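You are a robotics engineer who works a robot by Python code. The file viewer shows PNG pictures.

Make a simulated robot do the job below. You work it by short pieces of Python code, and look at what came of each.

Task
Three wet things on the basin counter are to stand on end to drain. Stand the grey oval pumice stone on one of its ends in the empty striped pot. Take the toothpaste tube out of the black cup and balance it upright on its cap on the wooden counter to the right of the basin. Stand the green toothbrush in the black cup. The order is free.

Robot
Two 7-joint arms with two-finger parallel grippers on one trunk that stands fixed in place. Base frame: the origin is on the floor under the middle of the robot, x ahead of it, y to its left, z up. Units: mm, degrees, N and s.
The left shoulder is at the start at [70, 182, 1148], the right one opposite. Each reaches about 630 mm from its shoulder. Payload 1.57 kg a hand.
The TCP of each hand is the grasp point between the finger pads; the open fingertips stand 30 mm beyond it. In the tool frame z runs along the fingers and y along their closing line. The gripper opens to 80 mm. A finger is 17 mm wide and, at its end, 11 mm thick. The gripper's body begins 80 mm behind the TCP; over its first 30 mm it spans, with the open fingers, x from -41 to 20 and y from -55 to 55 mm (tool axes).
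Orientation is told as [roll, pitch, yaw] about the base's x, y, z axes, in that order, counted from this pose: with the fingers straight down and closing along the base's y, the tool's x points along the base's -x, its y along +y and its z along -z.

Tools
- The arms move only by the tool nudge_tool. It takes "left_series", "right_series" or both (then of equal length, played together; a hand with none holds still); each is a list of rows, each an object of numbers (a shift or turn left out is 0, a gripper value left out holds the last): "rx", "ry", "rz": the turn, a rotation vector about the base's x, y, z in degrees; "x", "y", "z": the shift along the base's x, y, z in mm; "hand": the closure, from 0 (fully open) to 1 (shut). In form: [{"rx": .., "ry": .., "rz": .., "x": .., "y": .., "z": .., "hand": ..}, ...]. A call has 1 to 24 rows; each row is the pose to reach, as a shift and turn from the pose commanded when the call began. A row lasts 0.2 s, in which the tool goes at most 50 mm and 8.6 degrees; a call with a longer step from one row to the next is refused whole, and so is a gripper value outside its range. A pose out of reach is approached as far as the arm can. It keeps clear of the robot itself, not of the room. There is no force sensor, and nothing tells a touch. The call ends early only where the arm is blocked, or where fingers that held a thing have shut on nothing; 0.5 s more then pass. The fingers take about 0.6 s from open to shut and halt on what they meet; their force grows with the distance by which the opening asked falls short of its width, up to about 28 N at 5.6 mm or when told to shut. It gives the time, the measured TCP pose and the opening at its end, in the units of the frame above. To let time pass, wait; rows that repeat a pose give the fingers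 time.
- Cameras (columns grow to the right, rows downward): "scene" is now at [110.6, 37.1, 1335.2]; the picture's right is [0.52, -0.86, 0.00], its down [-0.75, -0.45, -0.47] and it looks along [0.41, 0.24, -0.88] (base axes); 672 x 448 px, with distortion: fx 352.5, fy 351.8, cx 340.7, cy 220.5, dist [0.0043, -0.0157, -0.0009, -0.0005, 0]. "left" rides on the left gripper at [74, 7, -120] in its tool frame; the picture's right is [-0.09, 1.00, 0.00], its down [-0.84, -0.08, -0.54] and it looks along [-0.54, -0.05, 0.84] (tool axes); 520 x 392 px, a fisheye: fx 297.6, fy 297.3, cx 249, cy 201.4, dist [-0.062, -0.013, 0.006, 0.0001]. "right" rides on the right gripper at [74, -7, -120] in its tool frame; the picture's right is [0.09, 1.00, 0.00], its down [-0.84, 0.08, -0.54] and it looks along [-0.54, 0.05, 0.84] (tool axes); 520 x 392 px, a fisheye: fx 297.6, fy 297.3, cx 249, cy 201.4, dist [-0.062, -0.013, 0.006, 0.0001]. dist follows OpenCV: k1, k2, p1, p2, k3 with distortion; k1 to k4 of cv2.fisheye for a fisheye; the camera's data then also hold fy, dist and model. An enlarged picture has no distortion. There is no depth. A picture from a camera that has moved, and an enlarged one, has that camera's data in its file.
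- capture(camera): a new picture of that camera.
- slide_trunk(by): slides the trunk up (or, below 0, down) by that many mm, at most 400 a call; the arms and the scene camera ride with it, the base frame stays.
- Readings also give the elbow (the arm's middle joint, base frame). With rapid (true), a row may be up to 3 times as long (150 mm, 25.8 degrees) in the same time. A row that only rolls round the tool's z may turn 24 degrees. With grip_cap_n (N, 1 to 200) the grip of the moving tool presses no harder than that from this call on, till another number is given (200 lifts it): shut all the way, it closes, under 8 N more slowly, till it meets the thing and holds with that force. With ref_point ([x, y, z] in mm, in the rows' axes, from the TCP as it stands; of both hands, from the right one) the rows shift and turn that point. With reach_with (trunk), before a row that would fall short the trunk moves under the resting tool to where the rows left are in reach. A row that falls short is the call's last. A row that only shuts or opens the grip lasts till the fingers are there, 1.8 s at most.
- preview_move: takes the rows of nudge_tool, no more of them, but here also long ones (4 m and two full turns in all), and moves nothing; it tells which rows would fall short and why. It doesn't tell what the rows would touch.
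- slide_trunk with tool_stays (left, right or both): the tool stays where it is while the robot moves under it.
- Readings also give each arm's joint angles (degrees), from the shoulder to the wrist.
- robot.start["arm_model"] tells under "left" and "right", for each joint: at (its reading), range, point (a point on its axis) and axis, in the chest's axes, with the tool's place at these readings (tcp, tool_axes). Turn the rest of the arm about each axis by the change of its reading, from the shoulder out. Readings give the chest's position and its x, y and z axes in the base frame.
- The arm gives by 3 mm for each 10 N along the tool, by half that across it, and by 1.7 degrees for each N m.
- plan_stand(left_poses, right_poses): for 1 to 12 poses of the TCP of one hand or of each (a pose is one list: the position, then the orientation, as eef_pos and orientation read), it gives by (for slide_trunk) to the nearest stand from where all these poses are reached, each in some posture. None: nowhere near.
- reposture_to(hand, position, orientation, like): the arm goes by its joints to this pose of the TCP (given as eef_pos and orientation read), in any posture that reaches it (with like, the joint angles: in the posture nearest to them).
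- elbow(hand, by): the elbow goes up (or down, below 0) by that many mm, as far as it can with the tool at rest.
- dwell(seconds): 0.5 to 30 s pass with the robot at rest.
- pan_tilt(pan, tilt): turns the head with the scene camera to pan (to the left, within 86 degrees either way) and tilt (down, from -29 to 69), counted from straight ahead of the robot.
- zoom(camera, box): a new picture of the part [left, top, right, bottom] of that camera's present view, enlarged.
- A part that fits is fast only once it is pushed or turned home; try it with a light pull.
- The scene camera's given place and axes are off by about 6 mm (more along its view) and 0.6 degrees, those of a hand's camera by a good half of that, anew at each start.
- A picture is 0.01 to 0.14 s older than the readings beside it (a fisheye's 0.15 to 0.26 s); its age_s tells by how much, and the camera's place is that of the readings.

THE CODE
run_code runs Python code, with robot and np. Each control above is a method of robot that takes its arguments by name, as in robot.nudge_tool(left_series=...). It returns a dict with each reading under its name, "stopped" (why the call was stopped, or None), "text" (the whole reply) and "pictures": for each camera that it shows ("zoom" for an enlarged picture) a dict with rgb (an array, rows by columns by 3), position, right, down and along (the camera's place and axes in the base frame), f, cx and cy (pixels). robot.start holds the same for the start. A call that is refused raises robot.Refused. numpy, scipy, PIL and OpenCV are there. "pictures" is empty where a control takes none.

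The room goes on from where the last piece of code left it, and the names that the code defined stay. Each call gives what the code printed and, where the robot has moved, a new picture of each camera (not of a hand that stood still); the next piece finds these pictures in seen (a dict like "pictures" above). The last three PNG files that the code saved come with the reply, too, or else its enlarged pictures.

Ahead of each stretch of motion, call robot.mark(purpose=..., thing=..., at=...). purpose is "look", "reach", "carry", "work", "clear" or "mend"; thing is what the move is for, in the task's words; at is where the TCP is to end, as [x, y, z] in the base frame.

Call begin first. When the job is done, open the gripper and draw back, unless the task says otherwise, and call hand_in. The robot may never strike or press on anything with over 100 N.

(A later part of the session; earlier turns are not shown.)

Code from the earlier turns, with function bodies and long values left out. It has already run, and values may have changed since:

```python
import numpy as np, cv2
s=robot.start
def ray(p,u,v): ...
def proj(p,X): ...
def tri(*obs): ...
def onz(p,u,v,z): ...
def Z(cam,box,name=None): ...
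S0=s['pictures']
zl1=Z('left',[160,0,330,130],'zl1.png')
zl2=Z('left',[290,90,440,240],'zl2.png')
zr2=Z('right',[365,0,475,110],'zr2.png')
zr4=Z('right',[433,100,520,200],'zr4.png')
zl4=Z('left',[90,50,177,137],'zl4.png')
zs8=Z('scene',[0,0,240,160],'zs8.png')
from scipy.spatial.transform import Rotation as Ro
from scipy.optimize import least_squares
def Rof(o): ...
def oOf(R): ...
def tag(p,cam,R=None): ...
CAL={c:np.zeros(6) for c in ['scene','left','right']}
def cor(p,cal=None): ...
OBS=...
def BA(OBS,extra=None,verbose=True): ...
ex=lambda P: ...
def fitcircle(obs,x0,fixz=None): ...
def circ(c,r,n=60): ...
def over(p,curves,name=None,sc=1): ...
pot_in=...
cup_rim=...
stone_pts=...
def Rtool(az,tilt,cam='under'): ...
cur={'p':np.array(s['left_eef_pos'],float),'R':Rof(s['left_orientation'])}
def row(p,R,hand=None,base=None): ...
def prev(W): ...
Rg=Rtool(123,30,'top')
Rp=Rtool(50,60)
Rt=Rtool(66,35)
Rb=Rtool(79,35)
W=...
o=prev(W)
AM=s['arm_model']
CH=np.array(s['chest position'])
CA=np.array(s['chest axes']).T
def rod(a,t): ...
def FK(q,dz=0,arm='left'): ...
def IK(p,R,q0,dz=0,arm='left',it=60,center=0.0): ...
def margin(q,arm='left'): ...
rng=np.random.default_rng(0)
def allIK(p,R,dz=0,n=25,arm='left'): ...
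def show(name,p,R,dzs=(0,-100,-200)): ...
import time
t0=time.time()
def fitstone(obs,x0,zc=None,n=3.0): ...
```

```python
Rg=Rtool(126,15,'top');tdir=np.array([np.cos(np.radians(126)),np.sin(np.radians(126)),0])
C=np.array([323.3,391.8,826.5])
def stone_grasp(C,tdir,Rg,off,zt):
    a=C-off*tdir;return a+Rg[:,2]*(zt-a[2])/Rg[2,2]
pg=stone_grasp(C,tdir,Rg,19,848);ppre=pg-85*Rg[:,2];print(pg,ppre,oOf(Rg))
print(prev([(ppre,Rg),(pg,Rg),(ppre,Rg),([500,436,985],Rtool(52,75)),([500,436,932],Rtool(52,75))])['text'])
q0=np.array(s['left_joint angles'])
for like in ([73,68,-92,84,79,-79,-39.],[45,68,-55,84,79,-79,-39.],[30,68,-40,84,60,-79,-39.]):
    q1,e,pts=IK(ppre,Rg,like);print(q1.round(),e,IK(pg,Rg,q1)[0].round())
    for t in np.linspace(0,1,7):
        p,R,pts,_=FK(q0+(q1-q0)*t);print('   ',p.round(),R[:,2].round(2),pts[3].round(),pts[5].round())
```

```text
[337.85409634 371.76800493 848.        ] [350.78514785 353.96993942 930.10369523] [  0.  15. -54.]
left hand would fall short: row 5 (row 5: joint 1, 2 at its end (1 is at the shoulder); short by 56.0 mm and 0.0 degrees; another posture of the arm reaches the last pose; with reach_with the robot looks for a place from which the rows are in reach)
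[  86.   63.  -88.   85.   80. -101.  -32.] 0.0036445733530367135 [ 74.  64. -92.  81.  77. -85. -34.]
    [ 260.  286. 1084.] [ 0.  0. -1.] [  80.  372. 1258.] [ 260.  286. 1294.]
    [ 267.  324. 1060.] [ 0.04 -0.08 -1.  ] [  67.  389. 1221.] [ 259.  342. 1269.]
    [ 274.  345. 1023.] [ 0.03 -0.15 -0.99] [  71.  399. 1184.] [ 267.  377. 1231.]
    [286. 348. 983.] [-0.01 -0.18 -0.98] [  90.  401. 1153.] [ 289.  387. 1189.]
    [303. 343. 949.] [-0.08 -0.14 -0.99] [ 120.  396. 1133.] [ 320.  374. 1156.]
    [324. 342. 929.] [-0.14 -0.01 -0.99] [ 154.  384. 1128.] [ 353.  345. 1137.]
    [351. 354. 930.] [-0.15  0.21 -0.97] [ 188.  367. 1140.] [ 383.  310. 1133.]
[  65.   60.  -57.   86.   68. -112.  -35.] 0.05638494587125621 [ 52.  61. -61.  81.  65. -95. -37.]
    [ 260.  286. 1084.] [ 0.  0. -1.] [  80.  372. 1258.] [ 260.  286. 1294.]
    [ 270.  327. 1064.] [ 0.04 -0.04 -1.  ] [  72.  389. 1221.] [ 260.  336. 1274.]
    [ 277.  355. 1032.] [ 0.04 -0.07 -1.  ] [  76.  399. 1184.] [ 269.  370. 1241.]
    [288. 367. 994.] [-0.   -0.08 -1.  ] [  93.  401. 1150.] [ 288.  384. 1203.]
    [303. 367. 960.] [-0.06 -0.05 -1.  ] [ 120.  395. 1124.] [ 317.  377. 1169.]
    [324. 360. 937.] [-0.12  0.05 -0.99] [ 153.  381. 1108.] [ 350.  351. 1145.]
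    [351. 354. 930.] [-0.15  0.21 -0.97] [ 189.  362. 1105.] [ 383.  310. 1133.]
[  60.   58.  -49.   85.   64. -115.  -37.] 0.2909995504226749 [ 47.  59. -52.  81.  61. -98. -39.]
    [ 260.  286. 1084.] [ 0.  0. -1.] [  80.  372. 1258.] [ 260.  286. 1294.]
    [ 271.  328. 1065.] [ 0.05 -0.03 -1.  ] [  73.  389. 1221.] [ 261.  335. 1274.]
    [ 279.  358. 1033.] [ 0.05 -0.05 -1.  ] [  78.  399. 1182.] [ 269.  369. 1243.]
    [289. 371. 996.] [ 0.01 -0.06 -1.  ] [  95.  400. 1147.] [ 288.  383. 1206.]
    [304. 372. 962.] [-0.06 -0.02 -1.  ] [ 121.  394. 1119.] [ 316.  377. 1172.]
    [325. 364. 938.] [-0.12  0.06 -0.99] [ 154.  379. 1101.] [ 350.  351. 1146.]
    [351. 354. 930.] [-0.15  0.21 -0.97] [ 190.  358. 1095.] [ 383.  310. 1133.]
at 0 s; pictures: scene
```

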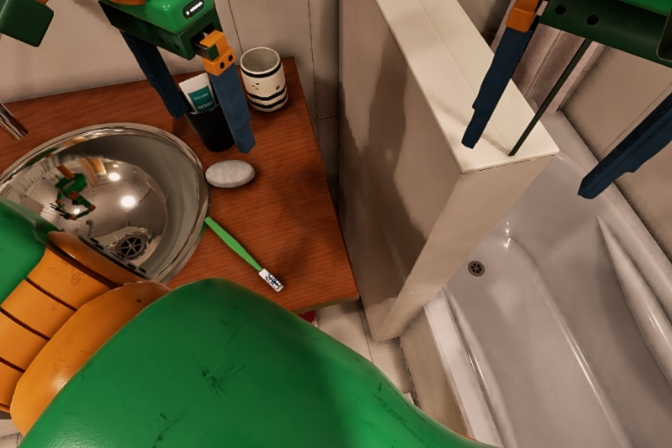

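```python
def upd(o,p=None,R=None):
    global last
    last=o
    if p is not None: cur['p']=np.array(p,float);cur['R']=R
    print(o['text'])
robot.mark(purpose='reach',thing='grey oval pumice stone',at=[float(a) for a in pg])
o=robot.reposture_to(hand='left',position=[float(a) for a in ppre],orientation=[float(a) for a in oOf(Rg)],like=[80,63,-80,85,77,-103,-33])
upd(o,ppre,Rg)
```

```text
t: 2.6
left_eef_pos: [353.4, 354.6, 931.1]
left_orientation: [-0.1, 14.8, -54.1]
left_grip_width: 79.9
left_joint angles: [77.6, 63.3, -76.4, 86.9, 76.3, -104.8, -32.5]
left_elbow: [184.4, 369.4, 1129.4]
right_eef_pos: [329.0, 3.9, 1143.6]
right_orientation: [-0.1, 0.2, -0.1]
right_grip_width: 80.1
right_joint angles: [119.2, 1.1, -74.0, 66.2, -67.6, 115.2, -105.7]
right_elbow: [254.9, -164.6, 1261.4]
trunk travel left (down, up): [-785.0, 155.0]
chest position: [3.8, 2.3, 1148.4]
chest axes: [[1.0, 0.0, -0.0025], [0.0, 1.0, -0.0019], [0.0025, 0.0019, 1.0]]
head pan, tilt: [31.0, 61.6]
at 3 s; pictures: scene, left
```

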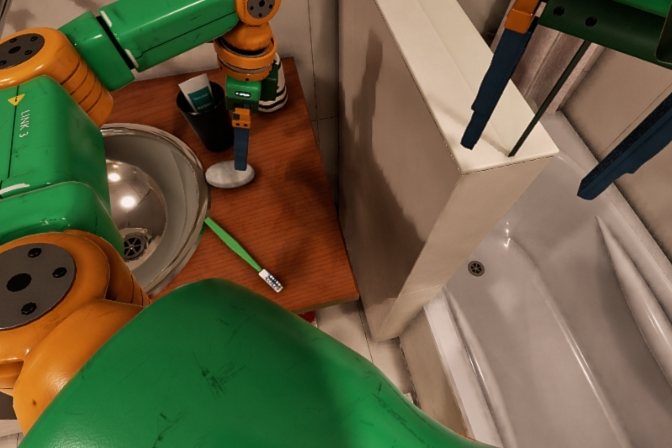

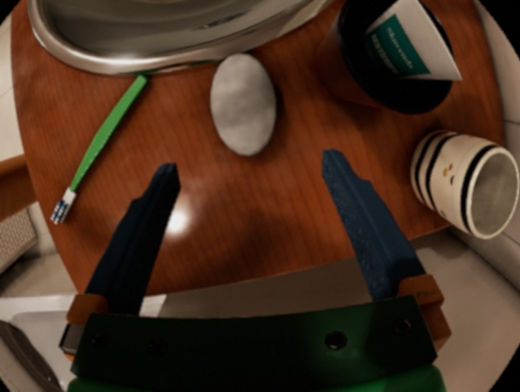

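```python
def ZL(box,name=None): return tag(Z('left',box,name),'left',Rof(last['left_orientation']))
def ZS(box,name=None): return tag(Z('scene',box,name),'scene')
def ZR(box,name=None): return tag(Z('right',box,name),'right',Rof(last['right_orientation']))
L1=tag(seen['left'],'left',Rof(last['left_orientation']))
a1=ZL([180,40,310,170],'a1.png');a2=ZL([20,65,185,230],'a2.png');a3=ZL([400,125,520,245],'a3.png')
print(seen['scene']['position'],seen['scene']['along'])
```

```text
[ 111.3   37.3 1335.8] [ 0.406   0.2434 -0.8808]
at 3 s; pictures: a1.png, a2.png, a3.png
```

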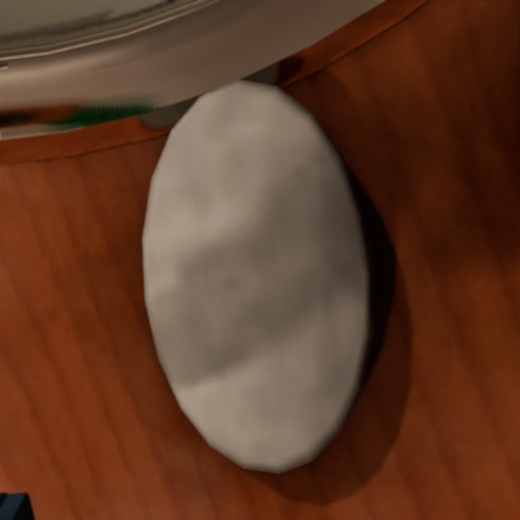

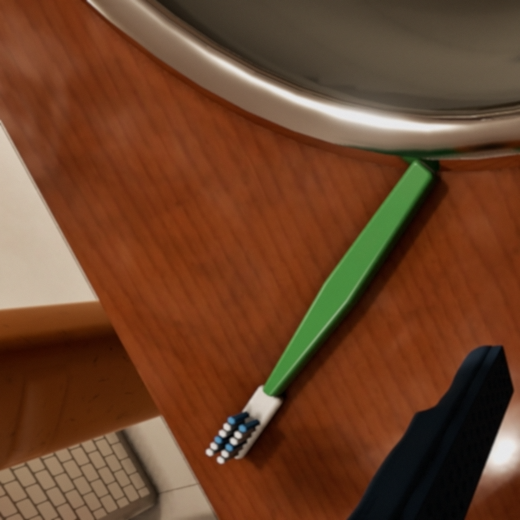

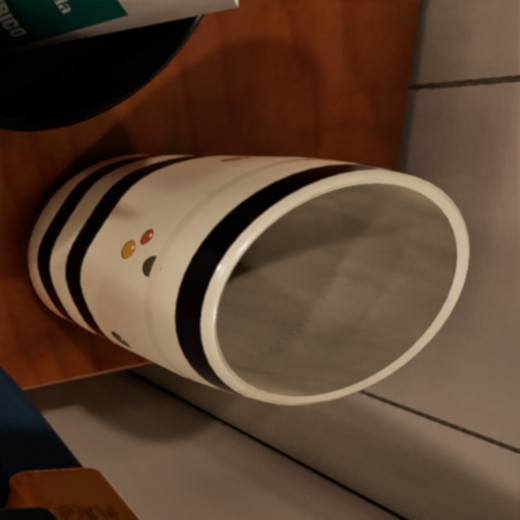

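```python
a4=ZL([320,0,470,130],'a4.png');b1=ZS([140,65,275,155],'b1.png');b2=ZS([200,210,335,300],'b2.png')
```

```text
at 3 s; pictures: a4.png, b1.png, b2.png
```

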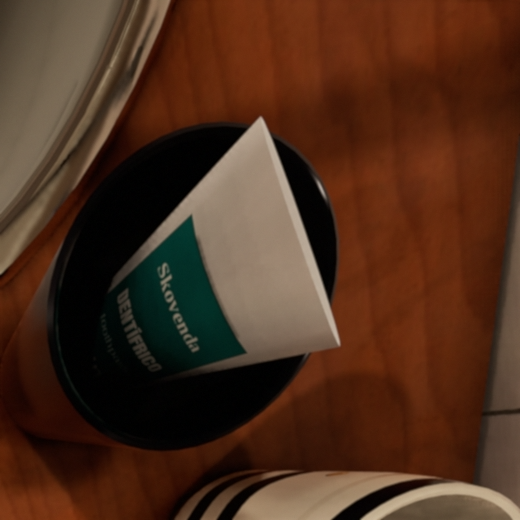

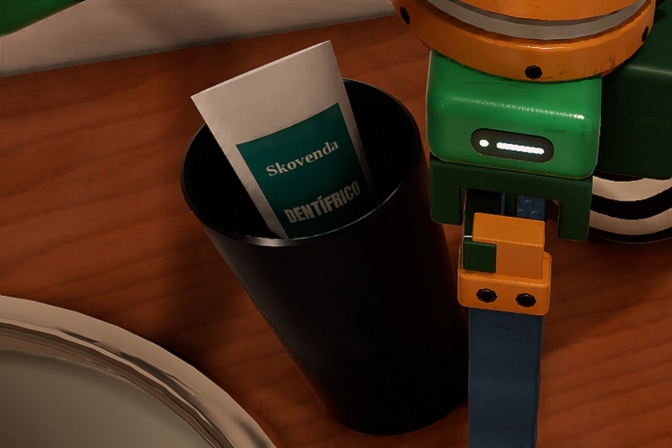

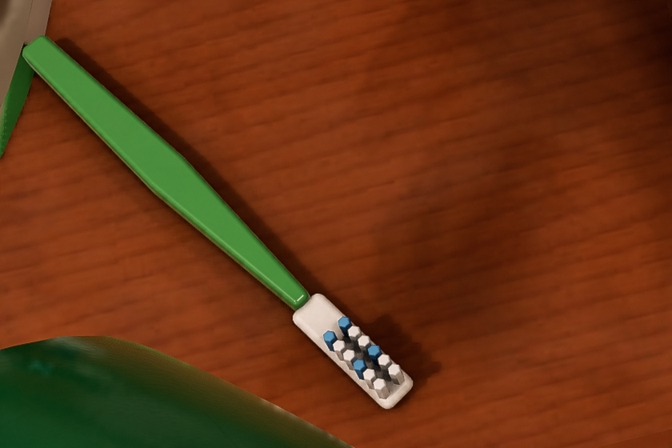

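```python
OBS['tail']=[(b2,33,42),(zl1,440,305),(zr2,275,368),(a2,423,164)]
OBS['neck']=[(b2,302,301),(zl1,167,273),(zr2,125,313),(a2,271,392)]
OBS['tA']+=[(a4,261,117),(b1,191,96)];OBS['tB']+=[(a4,340,346),(b1,330,40)]
OBS['sy']+=[(a3,129,249)];OBS['sr']+=[(a3,147,237)];OBS['sg']+=[(a3,120,339)]
OBS['br1']=[(b2,380,384),(zl1,79,258),(a2,210,452),(zl4,488,115)]
OBS['br2']=[(b2,395,370),(zl1,79,272),(a2,221,460),(zl4,489,139)]
OBS['lA']=[(b1,236,145),(a4,192,214),(zl2,363,357),(zr4,331,350)]
OBS['lB']=[(b1,338,102),(a4,246,352),(zl2,312,420),(zr4,270,394)]
P=BA(OBS,ex)
stone_pts['l2']=(a1,[(240,80),(275,86),(310,115),(345,168),(365,235),(369,310),(362,380),(337,430),(310,462),(277,473),(243,468),(210,445),(178,400),(155,345),(143,265),(150,190),(171,131),(200,97)])
for n in (2.5,3,4): print(n,fitstone(list(stone_pts.values()),[324,392,826,123,42,28,14],None,n))
pot_in.append((a3,[(216,330),(226,285),(265,232),(320,196),(375,183),(425,197),(452,230),(456,260),(438,315),(395,360),(340,388),(290,397),(245,382),(222,355)]))
print('pot inner rim',fitcircle(pot_in,[505,440,915,30]))
cup_rim+=[(a4,[(48,310),(62,250),(110,175),(170,134),(220,123),(300,153),(330,200),(339,255),(300,365),(250,420),(170,450),(100,430),(60,375)]),(b1,[(181,180),(192,135),(200,218),(250,243),(310,240),(370,215),(412,175),(421,135),(400,98),(355,79)])]
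print('cup rim',fitcircle(cup_rim,[380,460,915,37]))
# counter height by matching wood grain between views
def ortho(p,c,half,z,res=.5):
    g=np.arange(-half,half,res);X,Y=np.meshgrid(g+c[0],g+c[1]);uv=proj(cor(p),np.stack([X.ravel(),Y.ravel(),X.ravel()*0+z],1)).astype(np.float32)
    im=cv2.remap(p['rgb'][...,0].astype(np.float32),uv[:,0].reshape(X.shape),uv[:,1].reshape(X.shape),cv2.INTER_LINEAR)
    return (cv2.GaussianBlur(im,(0,0),1.5)/(cv2.GaussianBlur(im,(0,0),7)+1)-1)[8:-8,8:-8]
for pa,pb,c in [(zl1,a2,(265,290)),(b2,a2,(265,290)),(zl1,a2,(170,290)),(b2,zl1,(265,270)),(zr2,a2,(170,290))]:
    zz=np.arange(800,825,.5);sc=[np.corrcoef(ortho(pa,c,25,z_).ravel(),ortho(pb,c,25,z_).ravel())[0,1] for z_ in zz];print(c,zz[np.argmax(sc)],round(max(sc),2))
```

```text
cost 18.841687258709282 197
scene [ 2.72  3.5   5.05 -0.46  0.13  0.4 ]
left [ 0.81 -0.76 -2.13 -0.03  0.17 -0.08]
right [-1.86  2.76  2.13 -0.35 -0.29  0.25]
tail [235.  371.1 827.3] [0.8 1.2 2.7]
neck [210.3 240.  825.2] [0.8 1.1 2.8]
tA [358.6 478.  960.4] [1.1 1.9 2.7]
tB [400.6 459.3 959.8] [1.5 1.9 2.9]
sg [500.  410.1 879.1] [1.5 1.3 2.9]
sy [472.4 435.2 886.4] [1.5 1.5 2.9]
sr [470.7 440.  891.4] [1.5 1.5 2.9]
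cb [654.5 491.9 813.1] [3.2 3.2 3.8]
cf [260.5  92.4 813.1] [0.9 1.2 3.7]
cft [260.2  97.6 818.1] [1.2 1.3 5.1]
glass1 [ 384.1   12.4 1067.4] [3.6 1.3 4.9]
glass2 [ 388.4    7.9 1067.4] [3.7 1.3 4.9]
drain [ 773.  -155.6   96.7] [38.2 12.4 82.5]
bdrain [141.7 544.  686.2] [2.1 6.4 9.3]
br1 [199.6 201.  834.2] [0.8 1.1 2.9]
br2 [205.4 199.7 834.2] [0.8 1.1 2.9]
lA [362.5 473.  940.9] [1.1 1.8 2.8]
lB [394.  458.7 940.5] [1.4 1.8 3. ]
2.5 (array([322.6, 390.7, 833.4, 126.9,  41.9,  25.4,  17.2]), 0.47)
3 (array([322.6, 390.7, 833.5, 126.9,  41.7,  25.3,  14.8]), 0.47)
4 (array([322.6, 390.7, 833.5, 126.9,  41.6,  25.2,  12.1]), 0.47)
pot inner rim (array([508.1, 447.3, 917.5,  31.9]), 0.55)
cup rim (array([378.8, 467.9, 925.4,  38.1]), 0.78)
(265, 290) 819.5 0.13
(265, 290) 819.0 0.13
(170, 290) 819.5 0.98
(265, 270) 819.0 0.99
(170, 290) 820.5 0.97
at 3 s; pictures: none, as the robot has not moved
```

```python
from scipy.spatial.transform import Slerp
from scipy.ndimage import gaussian_filter1d
def sync():
    cur['p']=np.array(last['left_eef_pos'],float);cur['R']=Rof(last['left_orientation'])
def path(W,v=35,w=7.8,smooth=0.8,ramp=1.5,hands=None):
    # W: list of (p,R); rounded corners, eased ends; returns list of (p,R,hand)
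    Ps=np.array([cur['p']]+[a[0] for a in W],float);Rs=Ro.from_matrix([cur['R']]+[a[1] for a in W])
    vs=v if np.ndim(v) else [v]*len(W)
    d=[max(np.linalg.norm(Ps[i+1]-Ps[i])/vs[i],np.degrees((Rs[i+1]*Rs[i].inv()).magnitude())/w,.3) for i in range(len(W))]
    T=np.concatenate([[0],np.cumsum(d)]);tt=np.linspace(0,T[-1],600)
    Pd=np.stack([np.interp(tt,T,Ps[:,k]) for k in range(3)],1)
    if len(W)>1 and smooth:
        E=np.vstack([2*Pd[0]-Pd[:0:-1],Pd,2*Pd[-1]-Pd[-2::-1]]);Pd=gaussian_filter1d(E,smooth/(tt[1]-tt[0]),axis=0)[599:1199]
    n=int(np.ceil(T[-1]+ramp));u=np.linspace(0,n,1000);vel=np.minimum(1,np.minimum(u,n-u)/ramp);S=np.cumsum(vel);S=S/S[-1]*T[-1]
    ts=np.clip(np.interp(np.arange(1,n+1),u,S),0,T[-1]);sl=Slerp(T,Rs)
    return [(np.array([np.interp(t,tt,Pd[:,k]) for k in range(3)]),sl(t).as_matrix(),None if hands is None else float(np.interp(t,T,hands))) for t in ts]
def rows(pl): return [row(p,R,h) for p,R,h in pl]
def go(pl,**k):
    o=robot.nudge_tool(left_series=rows(pl),**k);upd(o);sync();return o
sync()
C=np.array([322.6,390.7,833.5]);az=127;tdir=np.array([np.cos(np.radians(az)),np.sin(np.radians(az)),0]);Rg=Rtool(az,14,'top')
pg=stone_grasp(C,tdir,Rg,18,854);print(pg)
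robot.mark(purpose='reach',thing='grey oval pumice stone',at=[float(a) for a in pg])
pl=path([(pg,Rg)],v=22);o=go(pl)
```

```text
[336.50868184 372.24255579 854.        ]
t: 4.9
left_eef_pos: [333.9, 371.0, 854.6]
left_orientation: [-0.1, 14.4, -52.8]
left_grip_width: 79.9
left_joint angles: [65.1, 65.9, -79.1, 85.3, 72.9, -89.4, -32.4]
left_elbow: [169.1, 373.0, 1105.6]
right_eef_pos: [329.2, 3.6, 1143.5]
right_orientation: [-0.1, 0.2, -0.1]
right_grip_width: 80.1
right_joint angles: [119.2, 1.1, -74.0, 66.1, -67.6, 115.2, -105.8]
right_elbow: [260.1, -163.5, 1259.0]
left joints allow a turn about the tool's z of: [140.0, -210.0]
trunk travel left (down, up): [-785.0, 155.0]
chest position: [3.8, 2.3, 1148.3]
chest axes: [[1.0, 0.0, -0.0025], [0.0, 1.0, -0.0018], [0.0025, 0.0018, 1.0]]
head pan, tilt: [31.0, 61.6]
at 5 s; pictures: scene, left
```

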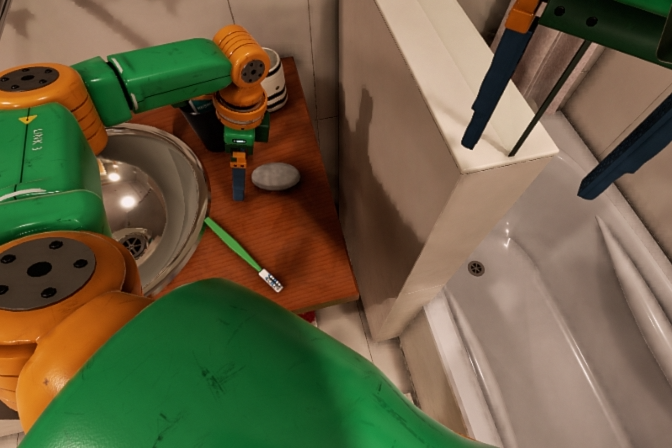

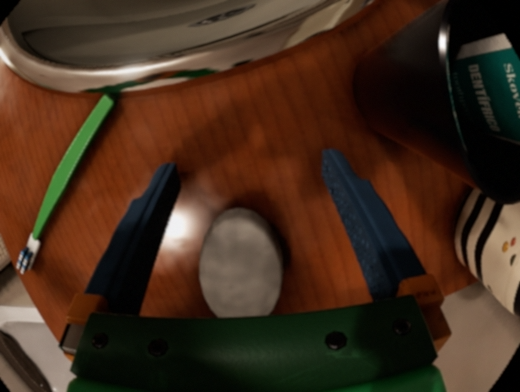

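```python
L2=tag(seen['left'],'left',Rof(last['left_orientation']))
c1=ZL([170,190,310,330],'c1.png');c2=ZS([205,135,325,215],'c2.png');c3=ZR([385,75,505,195],'c3.png')
```

```text
at 5 s; pictures: c1.png, c2.png, c3.png
```

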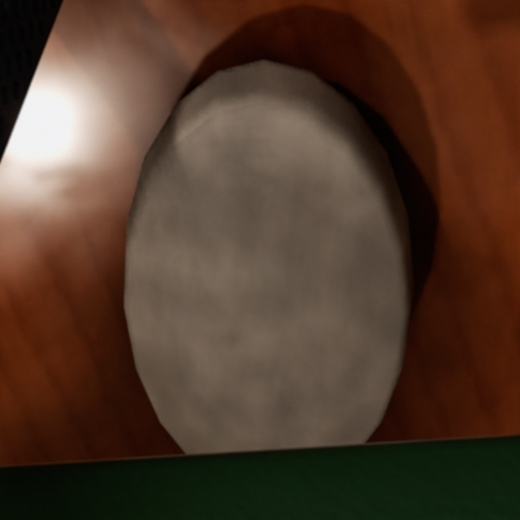

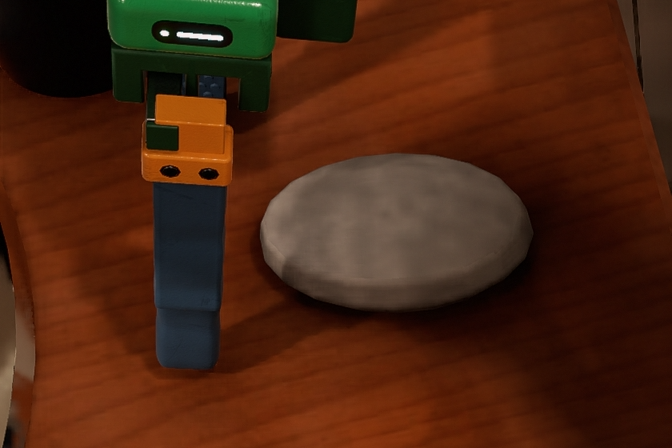

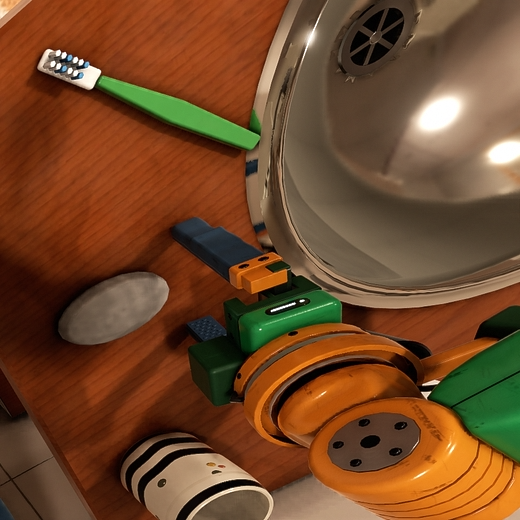

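```python
def fitstone2(obs,x0,shape=(41.7,25.3,14.5),n=3.0,fixz=None):
    R=[ray(cor(p),u,v) for p,pts in obs for u,v in pts]
    O=np.array([r[0] for r in R]);D=np.array([r[1] for r in R]);a,b,h=shape
    def res(x):
        c=x[:3].copy();yaw=np.radians(x[3])
        if fixz: c[2]=fixz
        t0=((c-O)*D).sum(1);T=t0[:,None]+np.linspace(-45,45,361)[None]
        Q=O[:,None]+D[:,None]*T[...,None]-c
        X=Q[...,0]*np.cos(yaw)+Q[...,1]*np.sin(yaw);Y=-Q[...,0]*np.sin(yaw)+Q[...,1]*np.cos(yaw)
        F=(((X/a)**2+(Y/b)**2)**(n/2)+np.abs(Q[...,2]/h)**n)**(1/n)
        return (F.min(1)-1)*30
    o=least_squares(res,x0,diff_step=1e-4);return o.x.round(1),round(float(np.std(o.fun)),2),round(float(np.mean(o.fun)),2)
sp2=[(c1,[(263,59),(218,71),(180,100),(145,155),(128,220),(124,300),(137,375),(165,432),(315,75),(355,107),(386,152),(405,215),(411,290),(404,360),(383,420)]),
(c2,[(260,232),(268,205),(295,178),(345,158),(410,152),(465,162),(503,180),(526,207),(534,235),(524,262),(490,287),(440,305),(385,311),(330,303),(288,285),(267,260)]),
(c3,[(57,327),(66,308),(92,286),(125,273),(152,272),(166,281),(169,294),(158,312),(130,333),(98,344),(72,343),(60,336)])]
print(fitstone2(sp2,[365,335,833,125]))
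for a in sp2: print(fitstone2([a],[365,335,833.5,125],fixz=833.5))
for p,e in [(S0['left'],s['left_eef_pos']),(L1,[353.4,354.6,931.1]),(L2,last['left_eef_pos'])]: print(p['Rm'].T@(p['position']-e))
print(FK(last['left_joint angles'])[0],FK([77.6, 63.3, -76.4, 86.9, 76.3, -104.8, -32.5])[0])
print(proj(cor(L2),[P['tail'],P['neck']]))
```

```text
(array([359.9, 320.1, 834. , 123.3]), 0.39, 0.4)
(array([359.8, 320.3, 833.5, 123.1]), 0.39, 0.59)
(array([360.2, 319.7, 863.8, 123.4]), 0.3, 0.35)
(array([359.9, 320.7, 829.7, 124. ]), 0.28, 0.23)
[  74.59664642    6.82114232 -119.58207374]
[  74.67414043    5.60392676 -118.36126375]
[  73.30244505    7.76930669 -119.53927983]
[330.58394964 370.51829518 854.27743526] [347.85472966 354.18467038 929.86580352]
[[110.46212387  98.28723638]
 [ 36.66614121 237.29593859]]
at 5 s; pictures: none, as the robot has not moved
```

```python
cur['p']=ppre+(pg-np.array([353.4,354.6,931.1]));cur['R']=Rg@Rof([-0.1,14.8,-54.1]).T@Rtool(126,15,'top')
def go(pl,**k):
    o=robot.nudge_tool(left_series=rows(pl),**k);upd(o,pl[-1][0],pl[-1][1])
    e=np.array(o['left_eef_pos'])-cur['p'];print('cmd',cur['p'].round(1),'err',e.round(1),Ro.from_matrix(Rof(o['left_orientation'])@cur['R'].T).as_rotvec(degrees=True).round(1),'stopped',o['stopped'])
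    if o['stopped'] or np.linalg.norm(e)>6: sync();print('SYNCED')
    return o
C=np.array([359.9,320.1,833.7]);az=123.3;tdir=np.array([np.cos(np.radians(az)),np.sin(np.radians(az)),0]);Rg=Rtool(az,14,'top')
pg=stone_grasp(C,tdir,Rg,18,853.5);print(pg)
robot.mark(purpose='mend',thing='grey oval pumice stone',at=[float(a) for a in pg])
mid=(cur['p']+pg)/2+[-2,-1.5,9]
pl=path([(mid,Rg),(pg,Rg)],v=24);o=go(pl)
```

```text
[372.49276863 300.92934193 853.5       ]
t: 6.3
left_eef_pos: [373.7, 300.5, 854.2]
left_orientation: [-0.2, 14.3, -56.8]
left_grip_width: 79.9
left_joint angles: [67.7, 50.4, -78.7, 81.0, 70.7, -94.6, -26.3]
left_elbow: [215.3, 337.7, 1097.0]
right_eef_pos: [329.2, 3.7, 1143.5]
right_orientation: [-0.1, 0.2, -0.1]
right_grip_width: 80.1
right_joint angles: [119.3, 1.0, -74.0, 66.1, -67.6, 115.2, -105.7]
right_elbow: [258.7, -167.0, 1261.9]
left joints allow a turn about the tool's z of: [140.0, -200.0]
trunk travel left (down, up): [-785.0, 155.0]
chest position: [4.2, 1.8, 1148.3]
chest axes: [[1.0, 0.0, -0.0029], [0.0, 1.0, -0.0014], [0.0029, 0.0014, 1.0]]
head pan, tilt: [31.0, 61.6]
cmd [372.5 300.9 853.5] err [ 1.2 -0.4  0.7] [ 0.1  0.3 -0.1] stopped None
at 6 s; pictures: scene, left
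```

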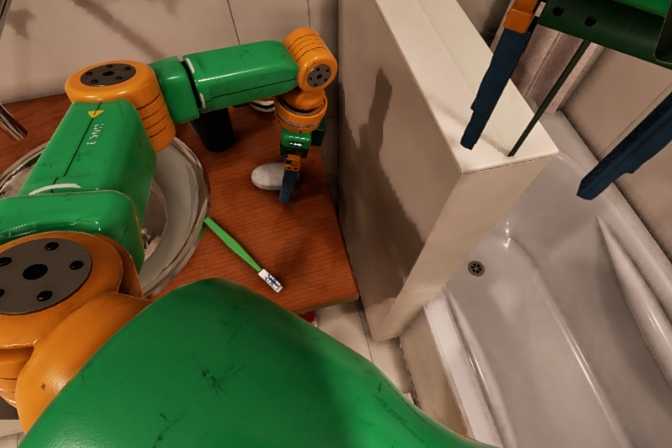

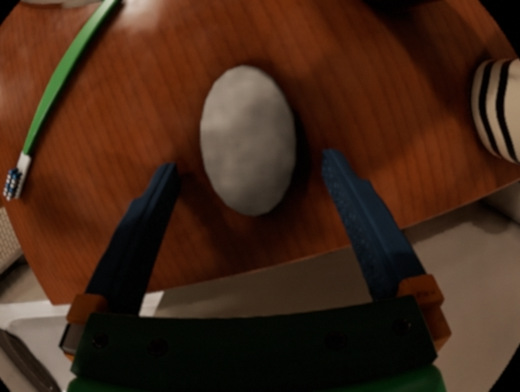

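```python
L3=tag(seen['left'],'left',Rof(last['left_orientation']))
d0=ZL([150,50,350,250],'d0.png')
robot.mark(purpose='reach',thing='grey oval pumice stone',at=[float(a) for a in pg])
o=go([(cur['p'],cur['R'],1.0)],grip_cap_n=16)
d1=ZL([150,50,350,250],'d1.png');d2=ZS([225,140,337,215],'d2.png')
```

```text
t: 8.1
left_eef_pos: [373.7, 300.5, 854.4]
left_orientation: [0.2, 13.9, -56.4]
left_grip_width: 49.6
left_joint angles: [67.4, 51.0, -78.5, 81.6, 70.6, -94.1, -26.1]
left_elbow: [216.7, 337.7, 1091.3]
right_eef_pos: [329.2, 3.2, 1143.5]
right_orientation: [-0.1, 0.2, -0.1]
right_grip_width: 80.1
right_joint angles: [119.2, 1.0, -74.0, 66.0, -67.6, 115.2, -105.8]
right_elbow: [255.7, -161.1, 1259.4]
left joints allow a turn about the tool's z of: [140.0, -200.0]
trunk travel left (down, up): [-785.0, 155.0]
chest position: [3.3, 0.6, 1149.4]
chest axes: [[1.0, 0.0, -0.0026], [0.0, 1.0, -0.0011], [0.0026, 0.0011, 1.0]]
head pan, tilt: [31.0, 61.6]
cmd [372.5 300.9 853.5] err [ 1.2 -0.4  0.9] [ 0.  -0.2  0.3] stopped None
at 8 s; pictures: scene, left, d0.png, d1.png, d2.png
```

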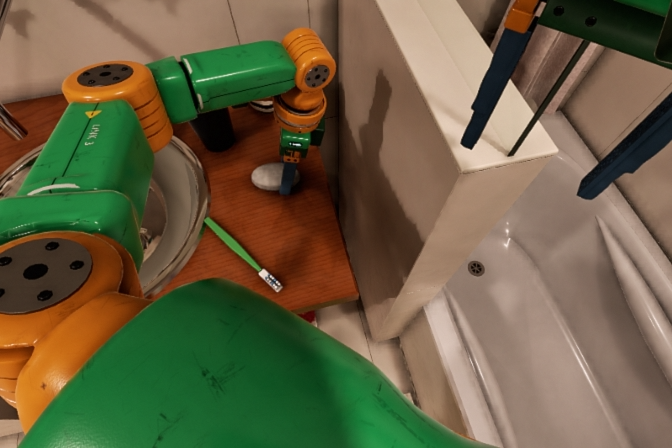

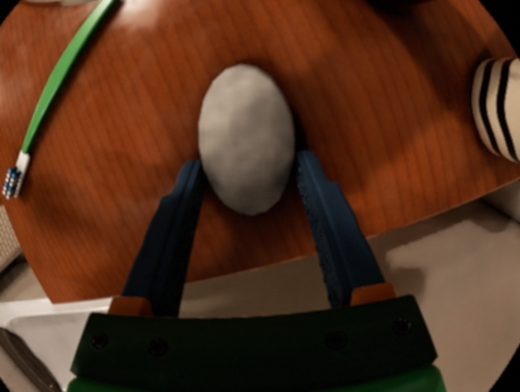

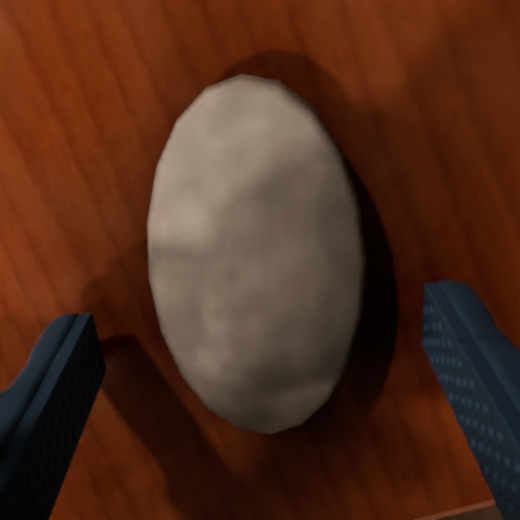

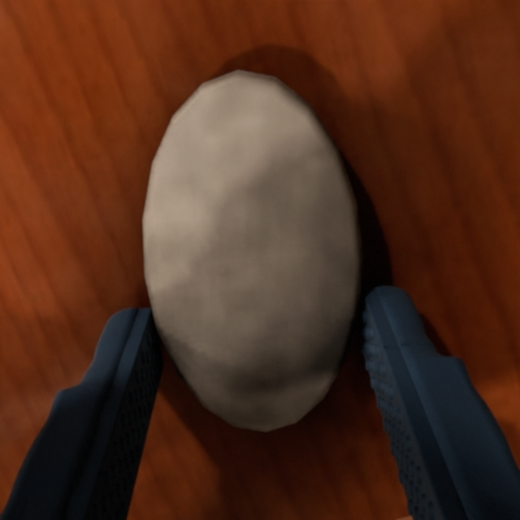

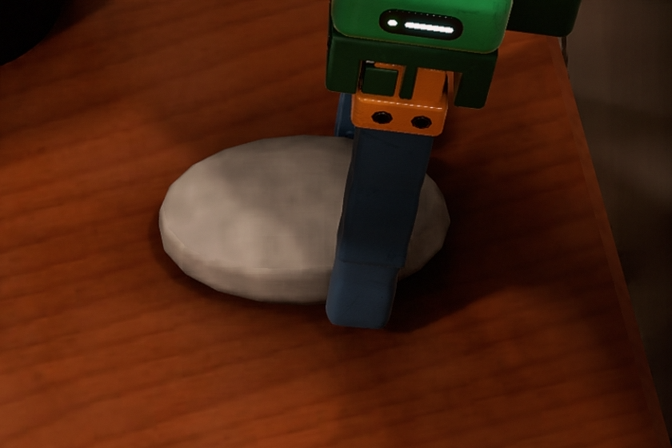

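```python
def boxpts(x,y,z,st=8):
    g=[np.linspace(a,b,max(2,int((b-a)/st)+1)) for a,b in (x,y,z)];return np.stack(np.meshgrid(*g),-1).reshape(-1,3)
def handpts(w):
    return {'fing':np.vstack([boxpts((-8.5,8.5),sorted((sg*w/2,sg*(w/2+12))),(-80,30),4) for sg in (1,-1)]+[boxpts((-9,9),sorted((sg*w/2,sg*(w/2+17))),(-80,5),4) for sg in (1,-1)]),
     'body':np.vstack([boxpts((-41,20),(-57,57),(-110,-80)),boxpts((-55,45),(-45,45),(-240,-110),12),boxpts((45,100),(-22,35),(-160,-100))])}
ZC=819.5;POT=np.array([508.1,447.3,917.5]);CUP=np.array([378.8,467.9,925.4])
OB={'pot':(POT[:2],37,917.5),'cup':(CUP[:2],39,925.4),'tube':(np.array([379.6,468.6]),24,960)}
def clear(pl,w,held=None):
    H=handpts(w)
    if held is not None: H['held']=held
    out={}
    for i,(p,R,*_) in enumerate(pl):
        for hn,h in H.items():
            Q=p+h@R.T;d={}
            for n,(c,r,zt) in OB.items():
                a=np.hypot(*(Q[:,:2]-c).T)-r;b=Q[:,2]-zt
                d[n]=np.where((a>0)|(b>0),np.hypot(np.maximum(a,0),np.maximum(b,0)),np.maximum(a,b)).min()
            v=(Q[:,1]-Q[:,0])/2**.5
            d['wall']=np.minimum(np.hypot(np.maximum(v+209,0),np.maximum(Q[:,2]-1068,0)),v+262).min();d['counter']=(Q[:,2]-ZC).min()
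            for n in d:
                if (hn,n) not in out or d[n]<out[hn,n][0]: out[hn,n]=(round(float(d[n])),i)
    print({f'{a}-{b}':v for (a,b),v in out.items() if v[0]<60})
cs=Rg.T@(C-pg);print(cs)
tt=np.linspace(0,2*np.pi,24);tl=Rg.T@tdir;nl=Rg.T@np.array([0,0,1.])
held=np.vstack([cs+np.outer(42*np.cos(tt),tl)+np.outer(25.5*np.sin(tt),[0,1,0])+k*nl for k in(-13,13)])
Rp=Rtool(52,76)
ph=np.array([POT[0],POT[1],917.5+42+18])-Rp@cs
sl=Slerp([0,1],Ro.from_matrix([Rg,Rp]));Ri=lambda t:sl(t).as_matrix()
W=[(pg+[0,2,35],Ri(.02)),([420,365,965],Ri(.5)),(ph+[-12,-12,4],Ri(.9)),(ph,Rp)]
pl=path(W,v=28);print(len(pl),ph);clear(pl,50,held)
print(robot.preview_move(left_series=rows(pl))['text'])
```

```text
[1.74653231e+01 3.01493778e-14 2.47607440e+01]
20 [ 495.90990279  431.69738708 1000.43669446]
{'fing-pot': (47, 14), 'fing-cup': (46, 9), 'fing-tube': (48, 11), 'fing-counter': (11, 0), 'body-wall': (45, 0), 'held-pot': (10, 15), 'held-cup': (28, 11), 'held-tube': (41, 11), 'held-counter': (9, 0)}
every row is in reach
at 8 s; pictures: scene
```

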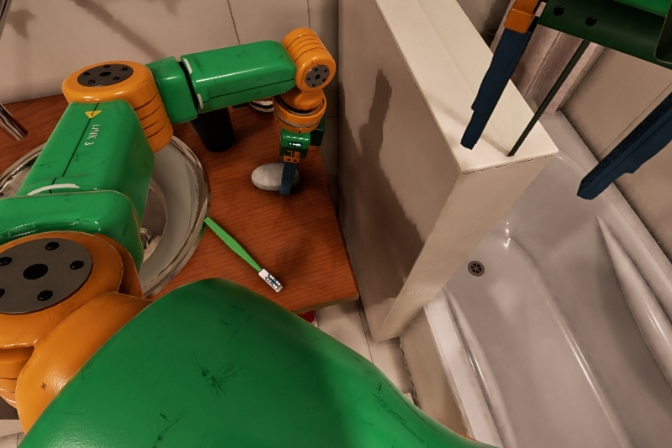

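```python
W=[(pg+[0,2,35],Ri(.02)),([420,355,975],Ri(.5)),(ph+[-14,-16,10],Ri(.9)),(ph,Rp)]
pl=path(W,v=28);clear(pl,50,held)
robot.mark(purpose='carry',thing='grey oval pumice stone',at=[float(ph[0]),float(ph[1]),936.0])
o=go(pl)
e1=ZL([130,0,370,240],'e1.png');e2=ZS([190,0,340,100],'e2.png');e3=ZR([420,175,520,275],'e3.png')
```

```text
{'fing-pot': (57, 14), 'fing-cup': (55, 8), 'fing-tube': (58, 12), 'fing-counter': (11, 0), 'body-wall': (45, 0), 'held-pot': (17, 15), 'held-cup': (36, 11), 'held-tube': (48, 12), 'held-counter': (9, 0)}
t: 12.6
left_eef_pos: [494.5, 430.4, 1000.0]
left_orientation: [-0.8, -76.0, 52.8]
left_grip_width: 49.3
left_joint angles: [59.3, 58.4, -72.2, 92.2, -3.1, -82.8, 96.9]
left_elbow: [189.0, 358.5, 1085.1]
right_eef_pos: [329.1, 3.8, 1143.6]
right_orientation: [-0.1, 0.2, -0.1]
right_grip_width: 80.1
right_joint angles: [119.3, 1.1, -73.9, 66.2, -67.6, 115.2, -105.7]
right_elbow: [258.0, -162.3, 1260.2]
left joints allow a turn about the tool's z of: [300.0, -160.0]
trunk travel left (down, up): [-785.0, 155.0]
chest position: [3.4, 1.6, 1147.3]
chest axes: [[1.0, 0.0, -0.0028], [0.0, 1.0, -0.0018], [0.0028, 0.0018, 1.0]]
head pan, tilt: [31.0, 61.6]
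cmd [ 495.9  431.7 1000.4] err [-1.4 -1.3 -0.4] [-0.1 -0.2  0. ] stopped None
at 13 s; pictures: scene, left, e1.png, e2.png, e3.png
```

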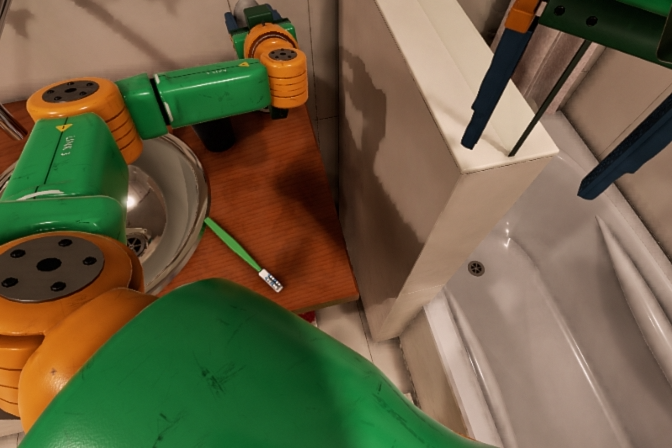

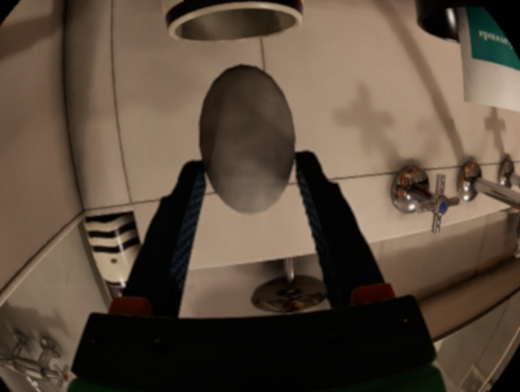

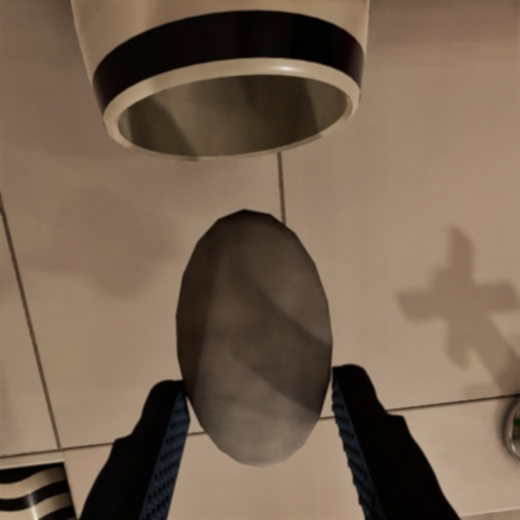

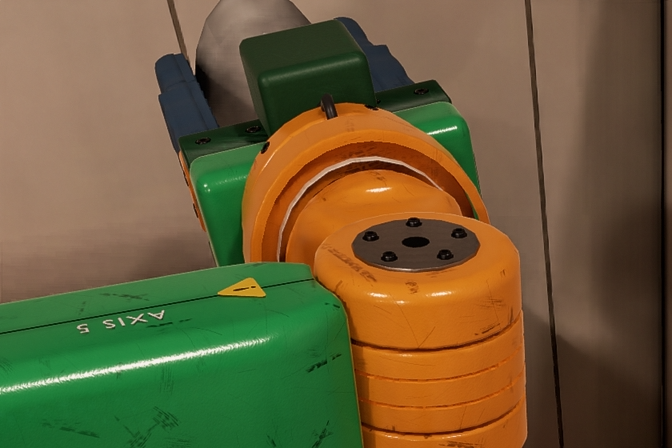

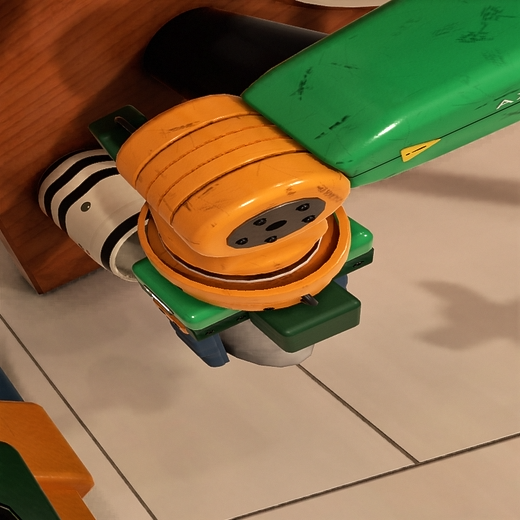

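```python
L4=tag(seen['left'],'left',Rof(last['left_orientation']))
def fitcircle_px(obs,x0,fixr=None):
    def res(x):
        c=circ(x[:3],fixr or x[3],1500);r=[]
        for p,pts in obs:
            uv=proj(cor(p),c);L=np.linalg.norm(p['position']-x[:3])/p['f'];cn=uv.astype(np.float32)
            r+=[cv2.pointPolygonTest(cn,(float(a),float(b)),True)*L for a,b in pts]
        return r
    o=least_squares(res,x0,diff_step=1e-4);return o.x.round(1),round(float(np.std(o.fun)),2)
pe=(e1,[(118,125),(130,104),(170,86),(230,74),(290,76),(335,88),(348,106),(335,125),(290,145),(230,157),(170,156),(130,143)])
print(fitcircle_px([pe],[508,447,917.5,31.9],31.9));print(fitcircle_px([pe,pot_in[2]],[508,447,917.5,31.9]));print(fitcircle_px([pe]+pot_in,[508,447,917.5,31.9]))
pm=e1['position']-e1['Rm']@np.array([74,7,-120.]);print('tcp from cam',pm)
over(e1,[circ(POT,31.9),circ(POT,35),cur['p']+(cs+np.outer(42*np.cos(tt),tl)+np.outer(25.5*np.sin(tt),[0,1,0]))@cur['R'].T],'o1.png')
e4=ZL([400,0,520,120],'e4.png')
```

```text
(array([506.8, 444. , 912. ,  31.9]), 0.32)
(array([516.7, 450.9, 909.4,  33.8]), 1.95)
(array([512.7, 450.8, 911.9,  33. ]), 2.88)
tcp from cam [495.96598285 430.87466224 999.09773036]
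at 13 s; pictures: o1.png, e4.png
```

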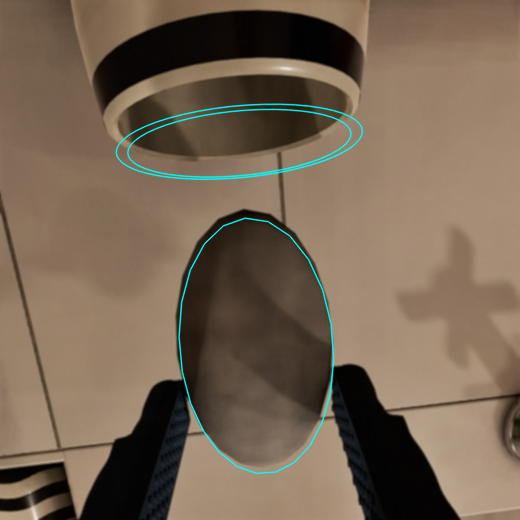

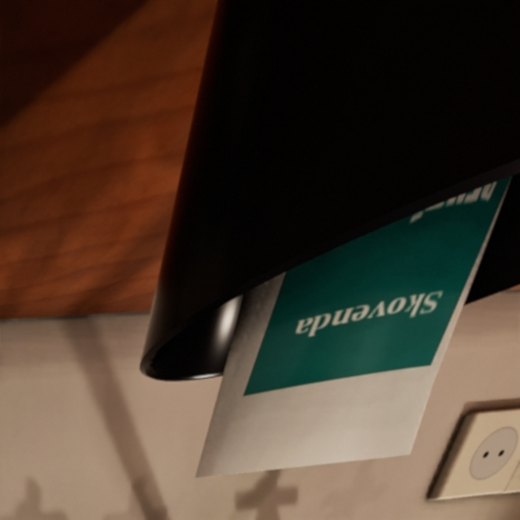

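```python
OBS['tA']+=[(e4,411,454)];OBS['tB']+=[(e4,196,477)];OBS['lA']+=[(e4,431,365)];OBS['lB']+=[(e4,244,396)]
VIEW={}
def vkey(p): return (p['cam'],)+tuple(np.round(p['position'],1))
def cor(p,cal=None,view=None):
    e=(cal or CAL)[p['cam']]+(view if view is not None else VIEW).get(vkey(p),0);q=dict(p);Rm=p['Rm']
    dR=Ro.from_rotvec(Rm@np.radians(e[3:])).as_matrix()
    q['position']=p['position']+Rm@e[:3]
    for k in ['right','down','along']: q[k]=dR@p[k]
    return q
CIR={'pot':(pot_in+[pe],[508,447,915,32]),'cup':(cup_rim+[(e4,[(140,368),(160,380),(215,378),(165,335),(230,293),(300,258),(400,210),(500,170)])],[379,468,923,38])}
def BA2(extra=None,show=None):
    names=list(OBS);cams=list(CAL);cn=list(CIR)
    keys=sorted({vkey(p) for n in names for p,_,_ in OBS[n]}|{vkey(p) for n in cn for p,_ in CIR[n][0]})
    def pack(L):
        return dict(i=np.array([a[0] for a in L]),c=np.array([cams.index(a[1]['cam']) for a in L]),k=np.array([keys.index(vkey(a[1])) for a in L]),Rm=np.array([a[1]['Rm'] for a in L]),o=np.array([a[1]['position'] for a in L]),d=np.array([ray(*a[1:])[1] for a in L]),sg=np.array([np.hypot(1.5/a[1]['f'],.0007) for a in L]))
    A=pack([(i,p,u,v) for i,n in enumerate(names) for p,u,v in OBS[n]]);B=pack([(i,p,u,v) for i,n in enumerate(cn) for p,pts in CIR[n][0] for u,v in pts])
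    sig=np.array([[4,4,5,.4,.4,.4],[2.2,2.2,2.5,.25,.25,.25],[2.2,2.2,2.5,.25,.25,.25]]);sv=np.array([.6,.6,.6,.1,.1,.1])
    nk=len(keys);n0=18+6*nk;n1=n0+3*len(names)
    def od(A,cal,vw):
        e=cal[A['c']]+vw[A['k']];return A['o']+np.einsum('nij,nj->ni',A['Rm'],e[:,:3]),A['d']+np.cross(np.einsum('nij,nj->ni',A['Rm'],np.radians(e[:,3:])),A['d'])
    def res(x):
        cal=x[:18].reshape(3,6);vw=x[18:n0].reshape(-1,6);X=x[n0:n1].reshape(-1,3);Cc=x[n1:].reshape(-1,4)
        o,d=od(A,cal,vw);w=X[A['i']]-o;w/=np.linalg.norm(w,axis=1)[:,None]
        r=[(cal/sig).ravel(),(vw/sv).ravel(),(np.cross(w,d)/A['sg'][:,None]).ravel()]
        o,d=od(B,cal,vw);c=Cc[B['i']];m=o-c[:,:3]
        a=m[:,0]*d[:,2]-m[:,2]*d[:,0];b=m[:,1]*d[:,2]-m[:,2]*d[:,1];F=a*a+b*b-(c[:,3]*d[:,2])**2
        G=2*np.stack([-a*m[:,2],-b*m[:,2],a*m[:,0]+b*m[:,1]-c[:,3]**2*d[:,2]],1)
        r.append(F/np.linalg.norm(G,axis=1)/B['sg']/2)
        if extra: r.append(np.array(extra(dict(zip(names,X)))))
        return np.concatenate(r)
    X0=np.array([tri(*[(cor(p),u,v) for p,u,v in OBS[n]])[0] for n in names])
    x0=np.concatenate([CAL[c] for c in cams]+[np.zeros(6*nk),X0.ravel()]+[np.array(CIR[n][1],float) for n in cn])
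    o=least_squares(res,x0,loss='soft_l1',f_scale=2);x=o.x;sd=np.sqrt(np.diag(np.linalg.inv(o.jac.T@o.jac)))
    for i,c in enumerate(cams): CAL[c]=x[6*i:6*i+6];print(c,CAL[c].round(2),sd[6*i:6*i+6].round(1))
    for i,k in enumerate(keys): VIEW[k]=x[18+6*i:24+6*i];print('  ',k[0],VIEW[k].round(2))
    P=dict(zip(names,x[n0:n1].reshape(-1,3)));P.update(zip(cn,x[n1:].reshape(-1,4)))
    print('cost',o.cost,len(o.fun))
    for i,n in enumerate(names):
        if show is None or n in show: print(n,P[n].round(1),sd[n0+3*i:n0+3*i+3].round(1))
    for n in cn: print(n,P[n].round(1))
    return P
P=BA2(ex,['tail','neck','tA','tB','lA','lB','cft','br1','br2'])
for pa,pb,c in [(zl1,a2,(170,290)),(b2,zl1,(265,270)),(zr2,a2,(170,290))]:
    zz=np.arange(805,825,.5);sc=[np.corrcoef(ortho(pa,c,25,z_).ravel(),ortho(pb,c,25,z_).ravel())[0,1] for z_ in zz];print(c,zz[np.argmax(sc)],round(max(sc),2))
print(fitstone(list(stone_pts.values()),[324,392,826,123,42,28,14],None,3))
over(e1,[circ(P['pot'][:3],P['pot'][3])],'o1.png')
```

```text
scene [ 1.59  2.39  2.01 -0.55  0.09  0.33] [2.2 2.1 2.4 0.2 0.2 0.2]
left [-1.24 -0.39  1.35  0.06  0.38 -0.02] [1.2 1.  1.4 0.2 0.2 0.2]
right [-1.48  1.    5.04 -0.23 -0.27  0.3 ] [1.7 1.7 2.2 0.2 0.2 0.2]
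   left [ 0.53 -0.09 -0.3   0.03  0.06 -0.02]
   left [-0.24  0.19  0.43 -0.03 -0.01 -0.02]
   left [-0.35 -0.12 -0.04  0.01  0.    0.04]
   right [-0.11  0.07  0.21 -0.03 -0.04  0.04]
   scene [-0.1  -0.22  0.29 -0.04 -0.02  0.04]
   scene [ 0.14  0.28 -0.26  0.01  0.03 -0.02]
cost 23.83010536545624 347
tail [235.1 370.8 821.4] [1.1 1.6 2.5]
neck [210.  239.1 819.5] [1.2 1.4 2.6]
tA [360.1 479.5 953.7] [0.7 1.8 1.6]
tB [402.  459.7 954. ] [0.7 1.8 1.6]
cft [260.3  95.5 813.4] [1.5 1.6 4.9]
br1 [199.4 199.9 828.6] [1.2 1.4 2.6]
br2 [205.2 198.6 828.5] [1.2 1.4 2.6]
lA [364.  474.1 934.3] [0.7 1.8 1.7]
lB [395.5 459.2 934.6] [0.7 1.8 1.7]
pot [509.  446.8 912.8  31.8]
cup [380.9 469.2 918.4  38.8]
(170, 290) 814.0 0.99
(265, 270) 813.0 0.99
(170, 290) 815.0 0.96
(array([323.2, 390.5, 827.3, 126.9,  42. ,  25.5,  14.8]), 0.52)
at 13 s; pictures: o1.png
```

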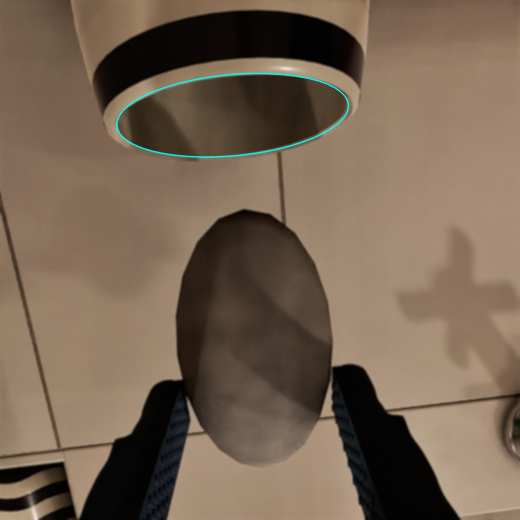

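```python
ZC=813.5;POT=P['pot'][:3].copy();CUP=P['cup'][:3].copy()
OB={'pot':(POT[:2],37,POT[2]),'cup':(CUP[:2],39.5,CUP[2]),'tube':(np.array([381,469.6]),24,954)}
cs=Rg.T@(np.array([360.3,320.3,827.7])-pg)
pr=POT-Rp@cs+[0.6,0.4,0];pr[2]=932.5;print(cs,pr)
pl=path([(np.array([pr[0],pr[1],975]),Rp),(pr,Rp)],v=16);clear(pl,50)
robot.mark(purpose='carry',thing='grey oval pumice stone',at=[float(a) for a in pr])
o=go(pl)
f1=ZL([130,20,370,260],'f1.png')
```

```text
[15.96290196  0.44412751 30.5698301 ] [494.11269183 426.55448265 932.5       ]
{'fing-pot': (4, 5), 'fing-cup': (36, 5), 'fing-tube': (50, 5), 'body-cup': (38, 5), 'body-tube': (47, 5), 'body-counter': (46, 5)}
t: 14.1
left_eef_pos: [493.3, 425.9, 933.0]
left_orientation: [-0.3, -76.0, 52.2]
left_grip_width: 49.3
left_joint angles: [50.9, 52.0, -74.4, 82.0, -10.7, -78.4, 106.8]
left_elbow: [194.1, 341.5, 1055.8]
right_eef_pos: [329.4, 3.7, 1143.5]
right_orientation: [-0.1, 0.2, -0.1]
right_grip_width: 80.1
right_joint angles: [119.3, 1.1, -73.9, 66.1, -67.6, 115.3, -105.7]
right_elbow: [258.0, -162.3, 1260.2]
left joints allow a turn about the tool's z of: [310.0, -140.0]
trunk travel left (down, up): [-785.0, 155.0]
chest position: [3.7, 1.6, 1147.2]
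chest axes: [[1.0, 0.0, -0.003], [0.0, 1.0, -0.0017], [0.003, 0.0017, 1.0]]
head pan, tilt: [31.0, 61.6]
cmd [494.1 426.6 932.5] err [-0.8 -0.7  0.5] [-0.  -0.1 -0.1] stopped None
at 14 s; pictures: scene, left, f1.png
```

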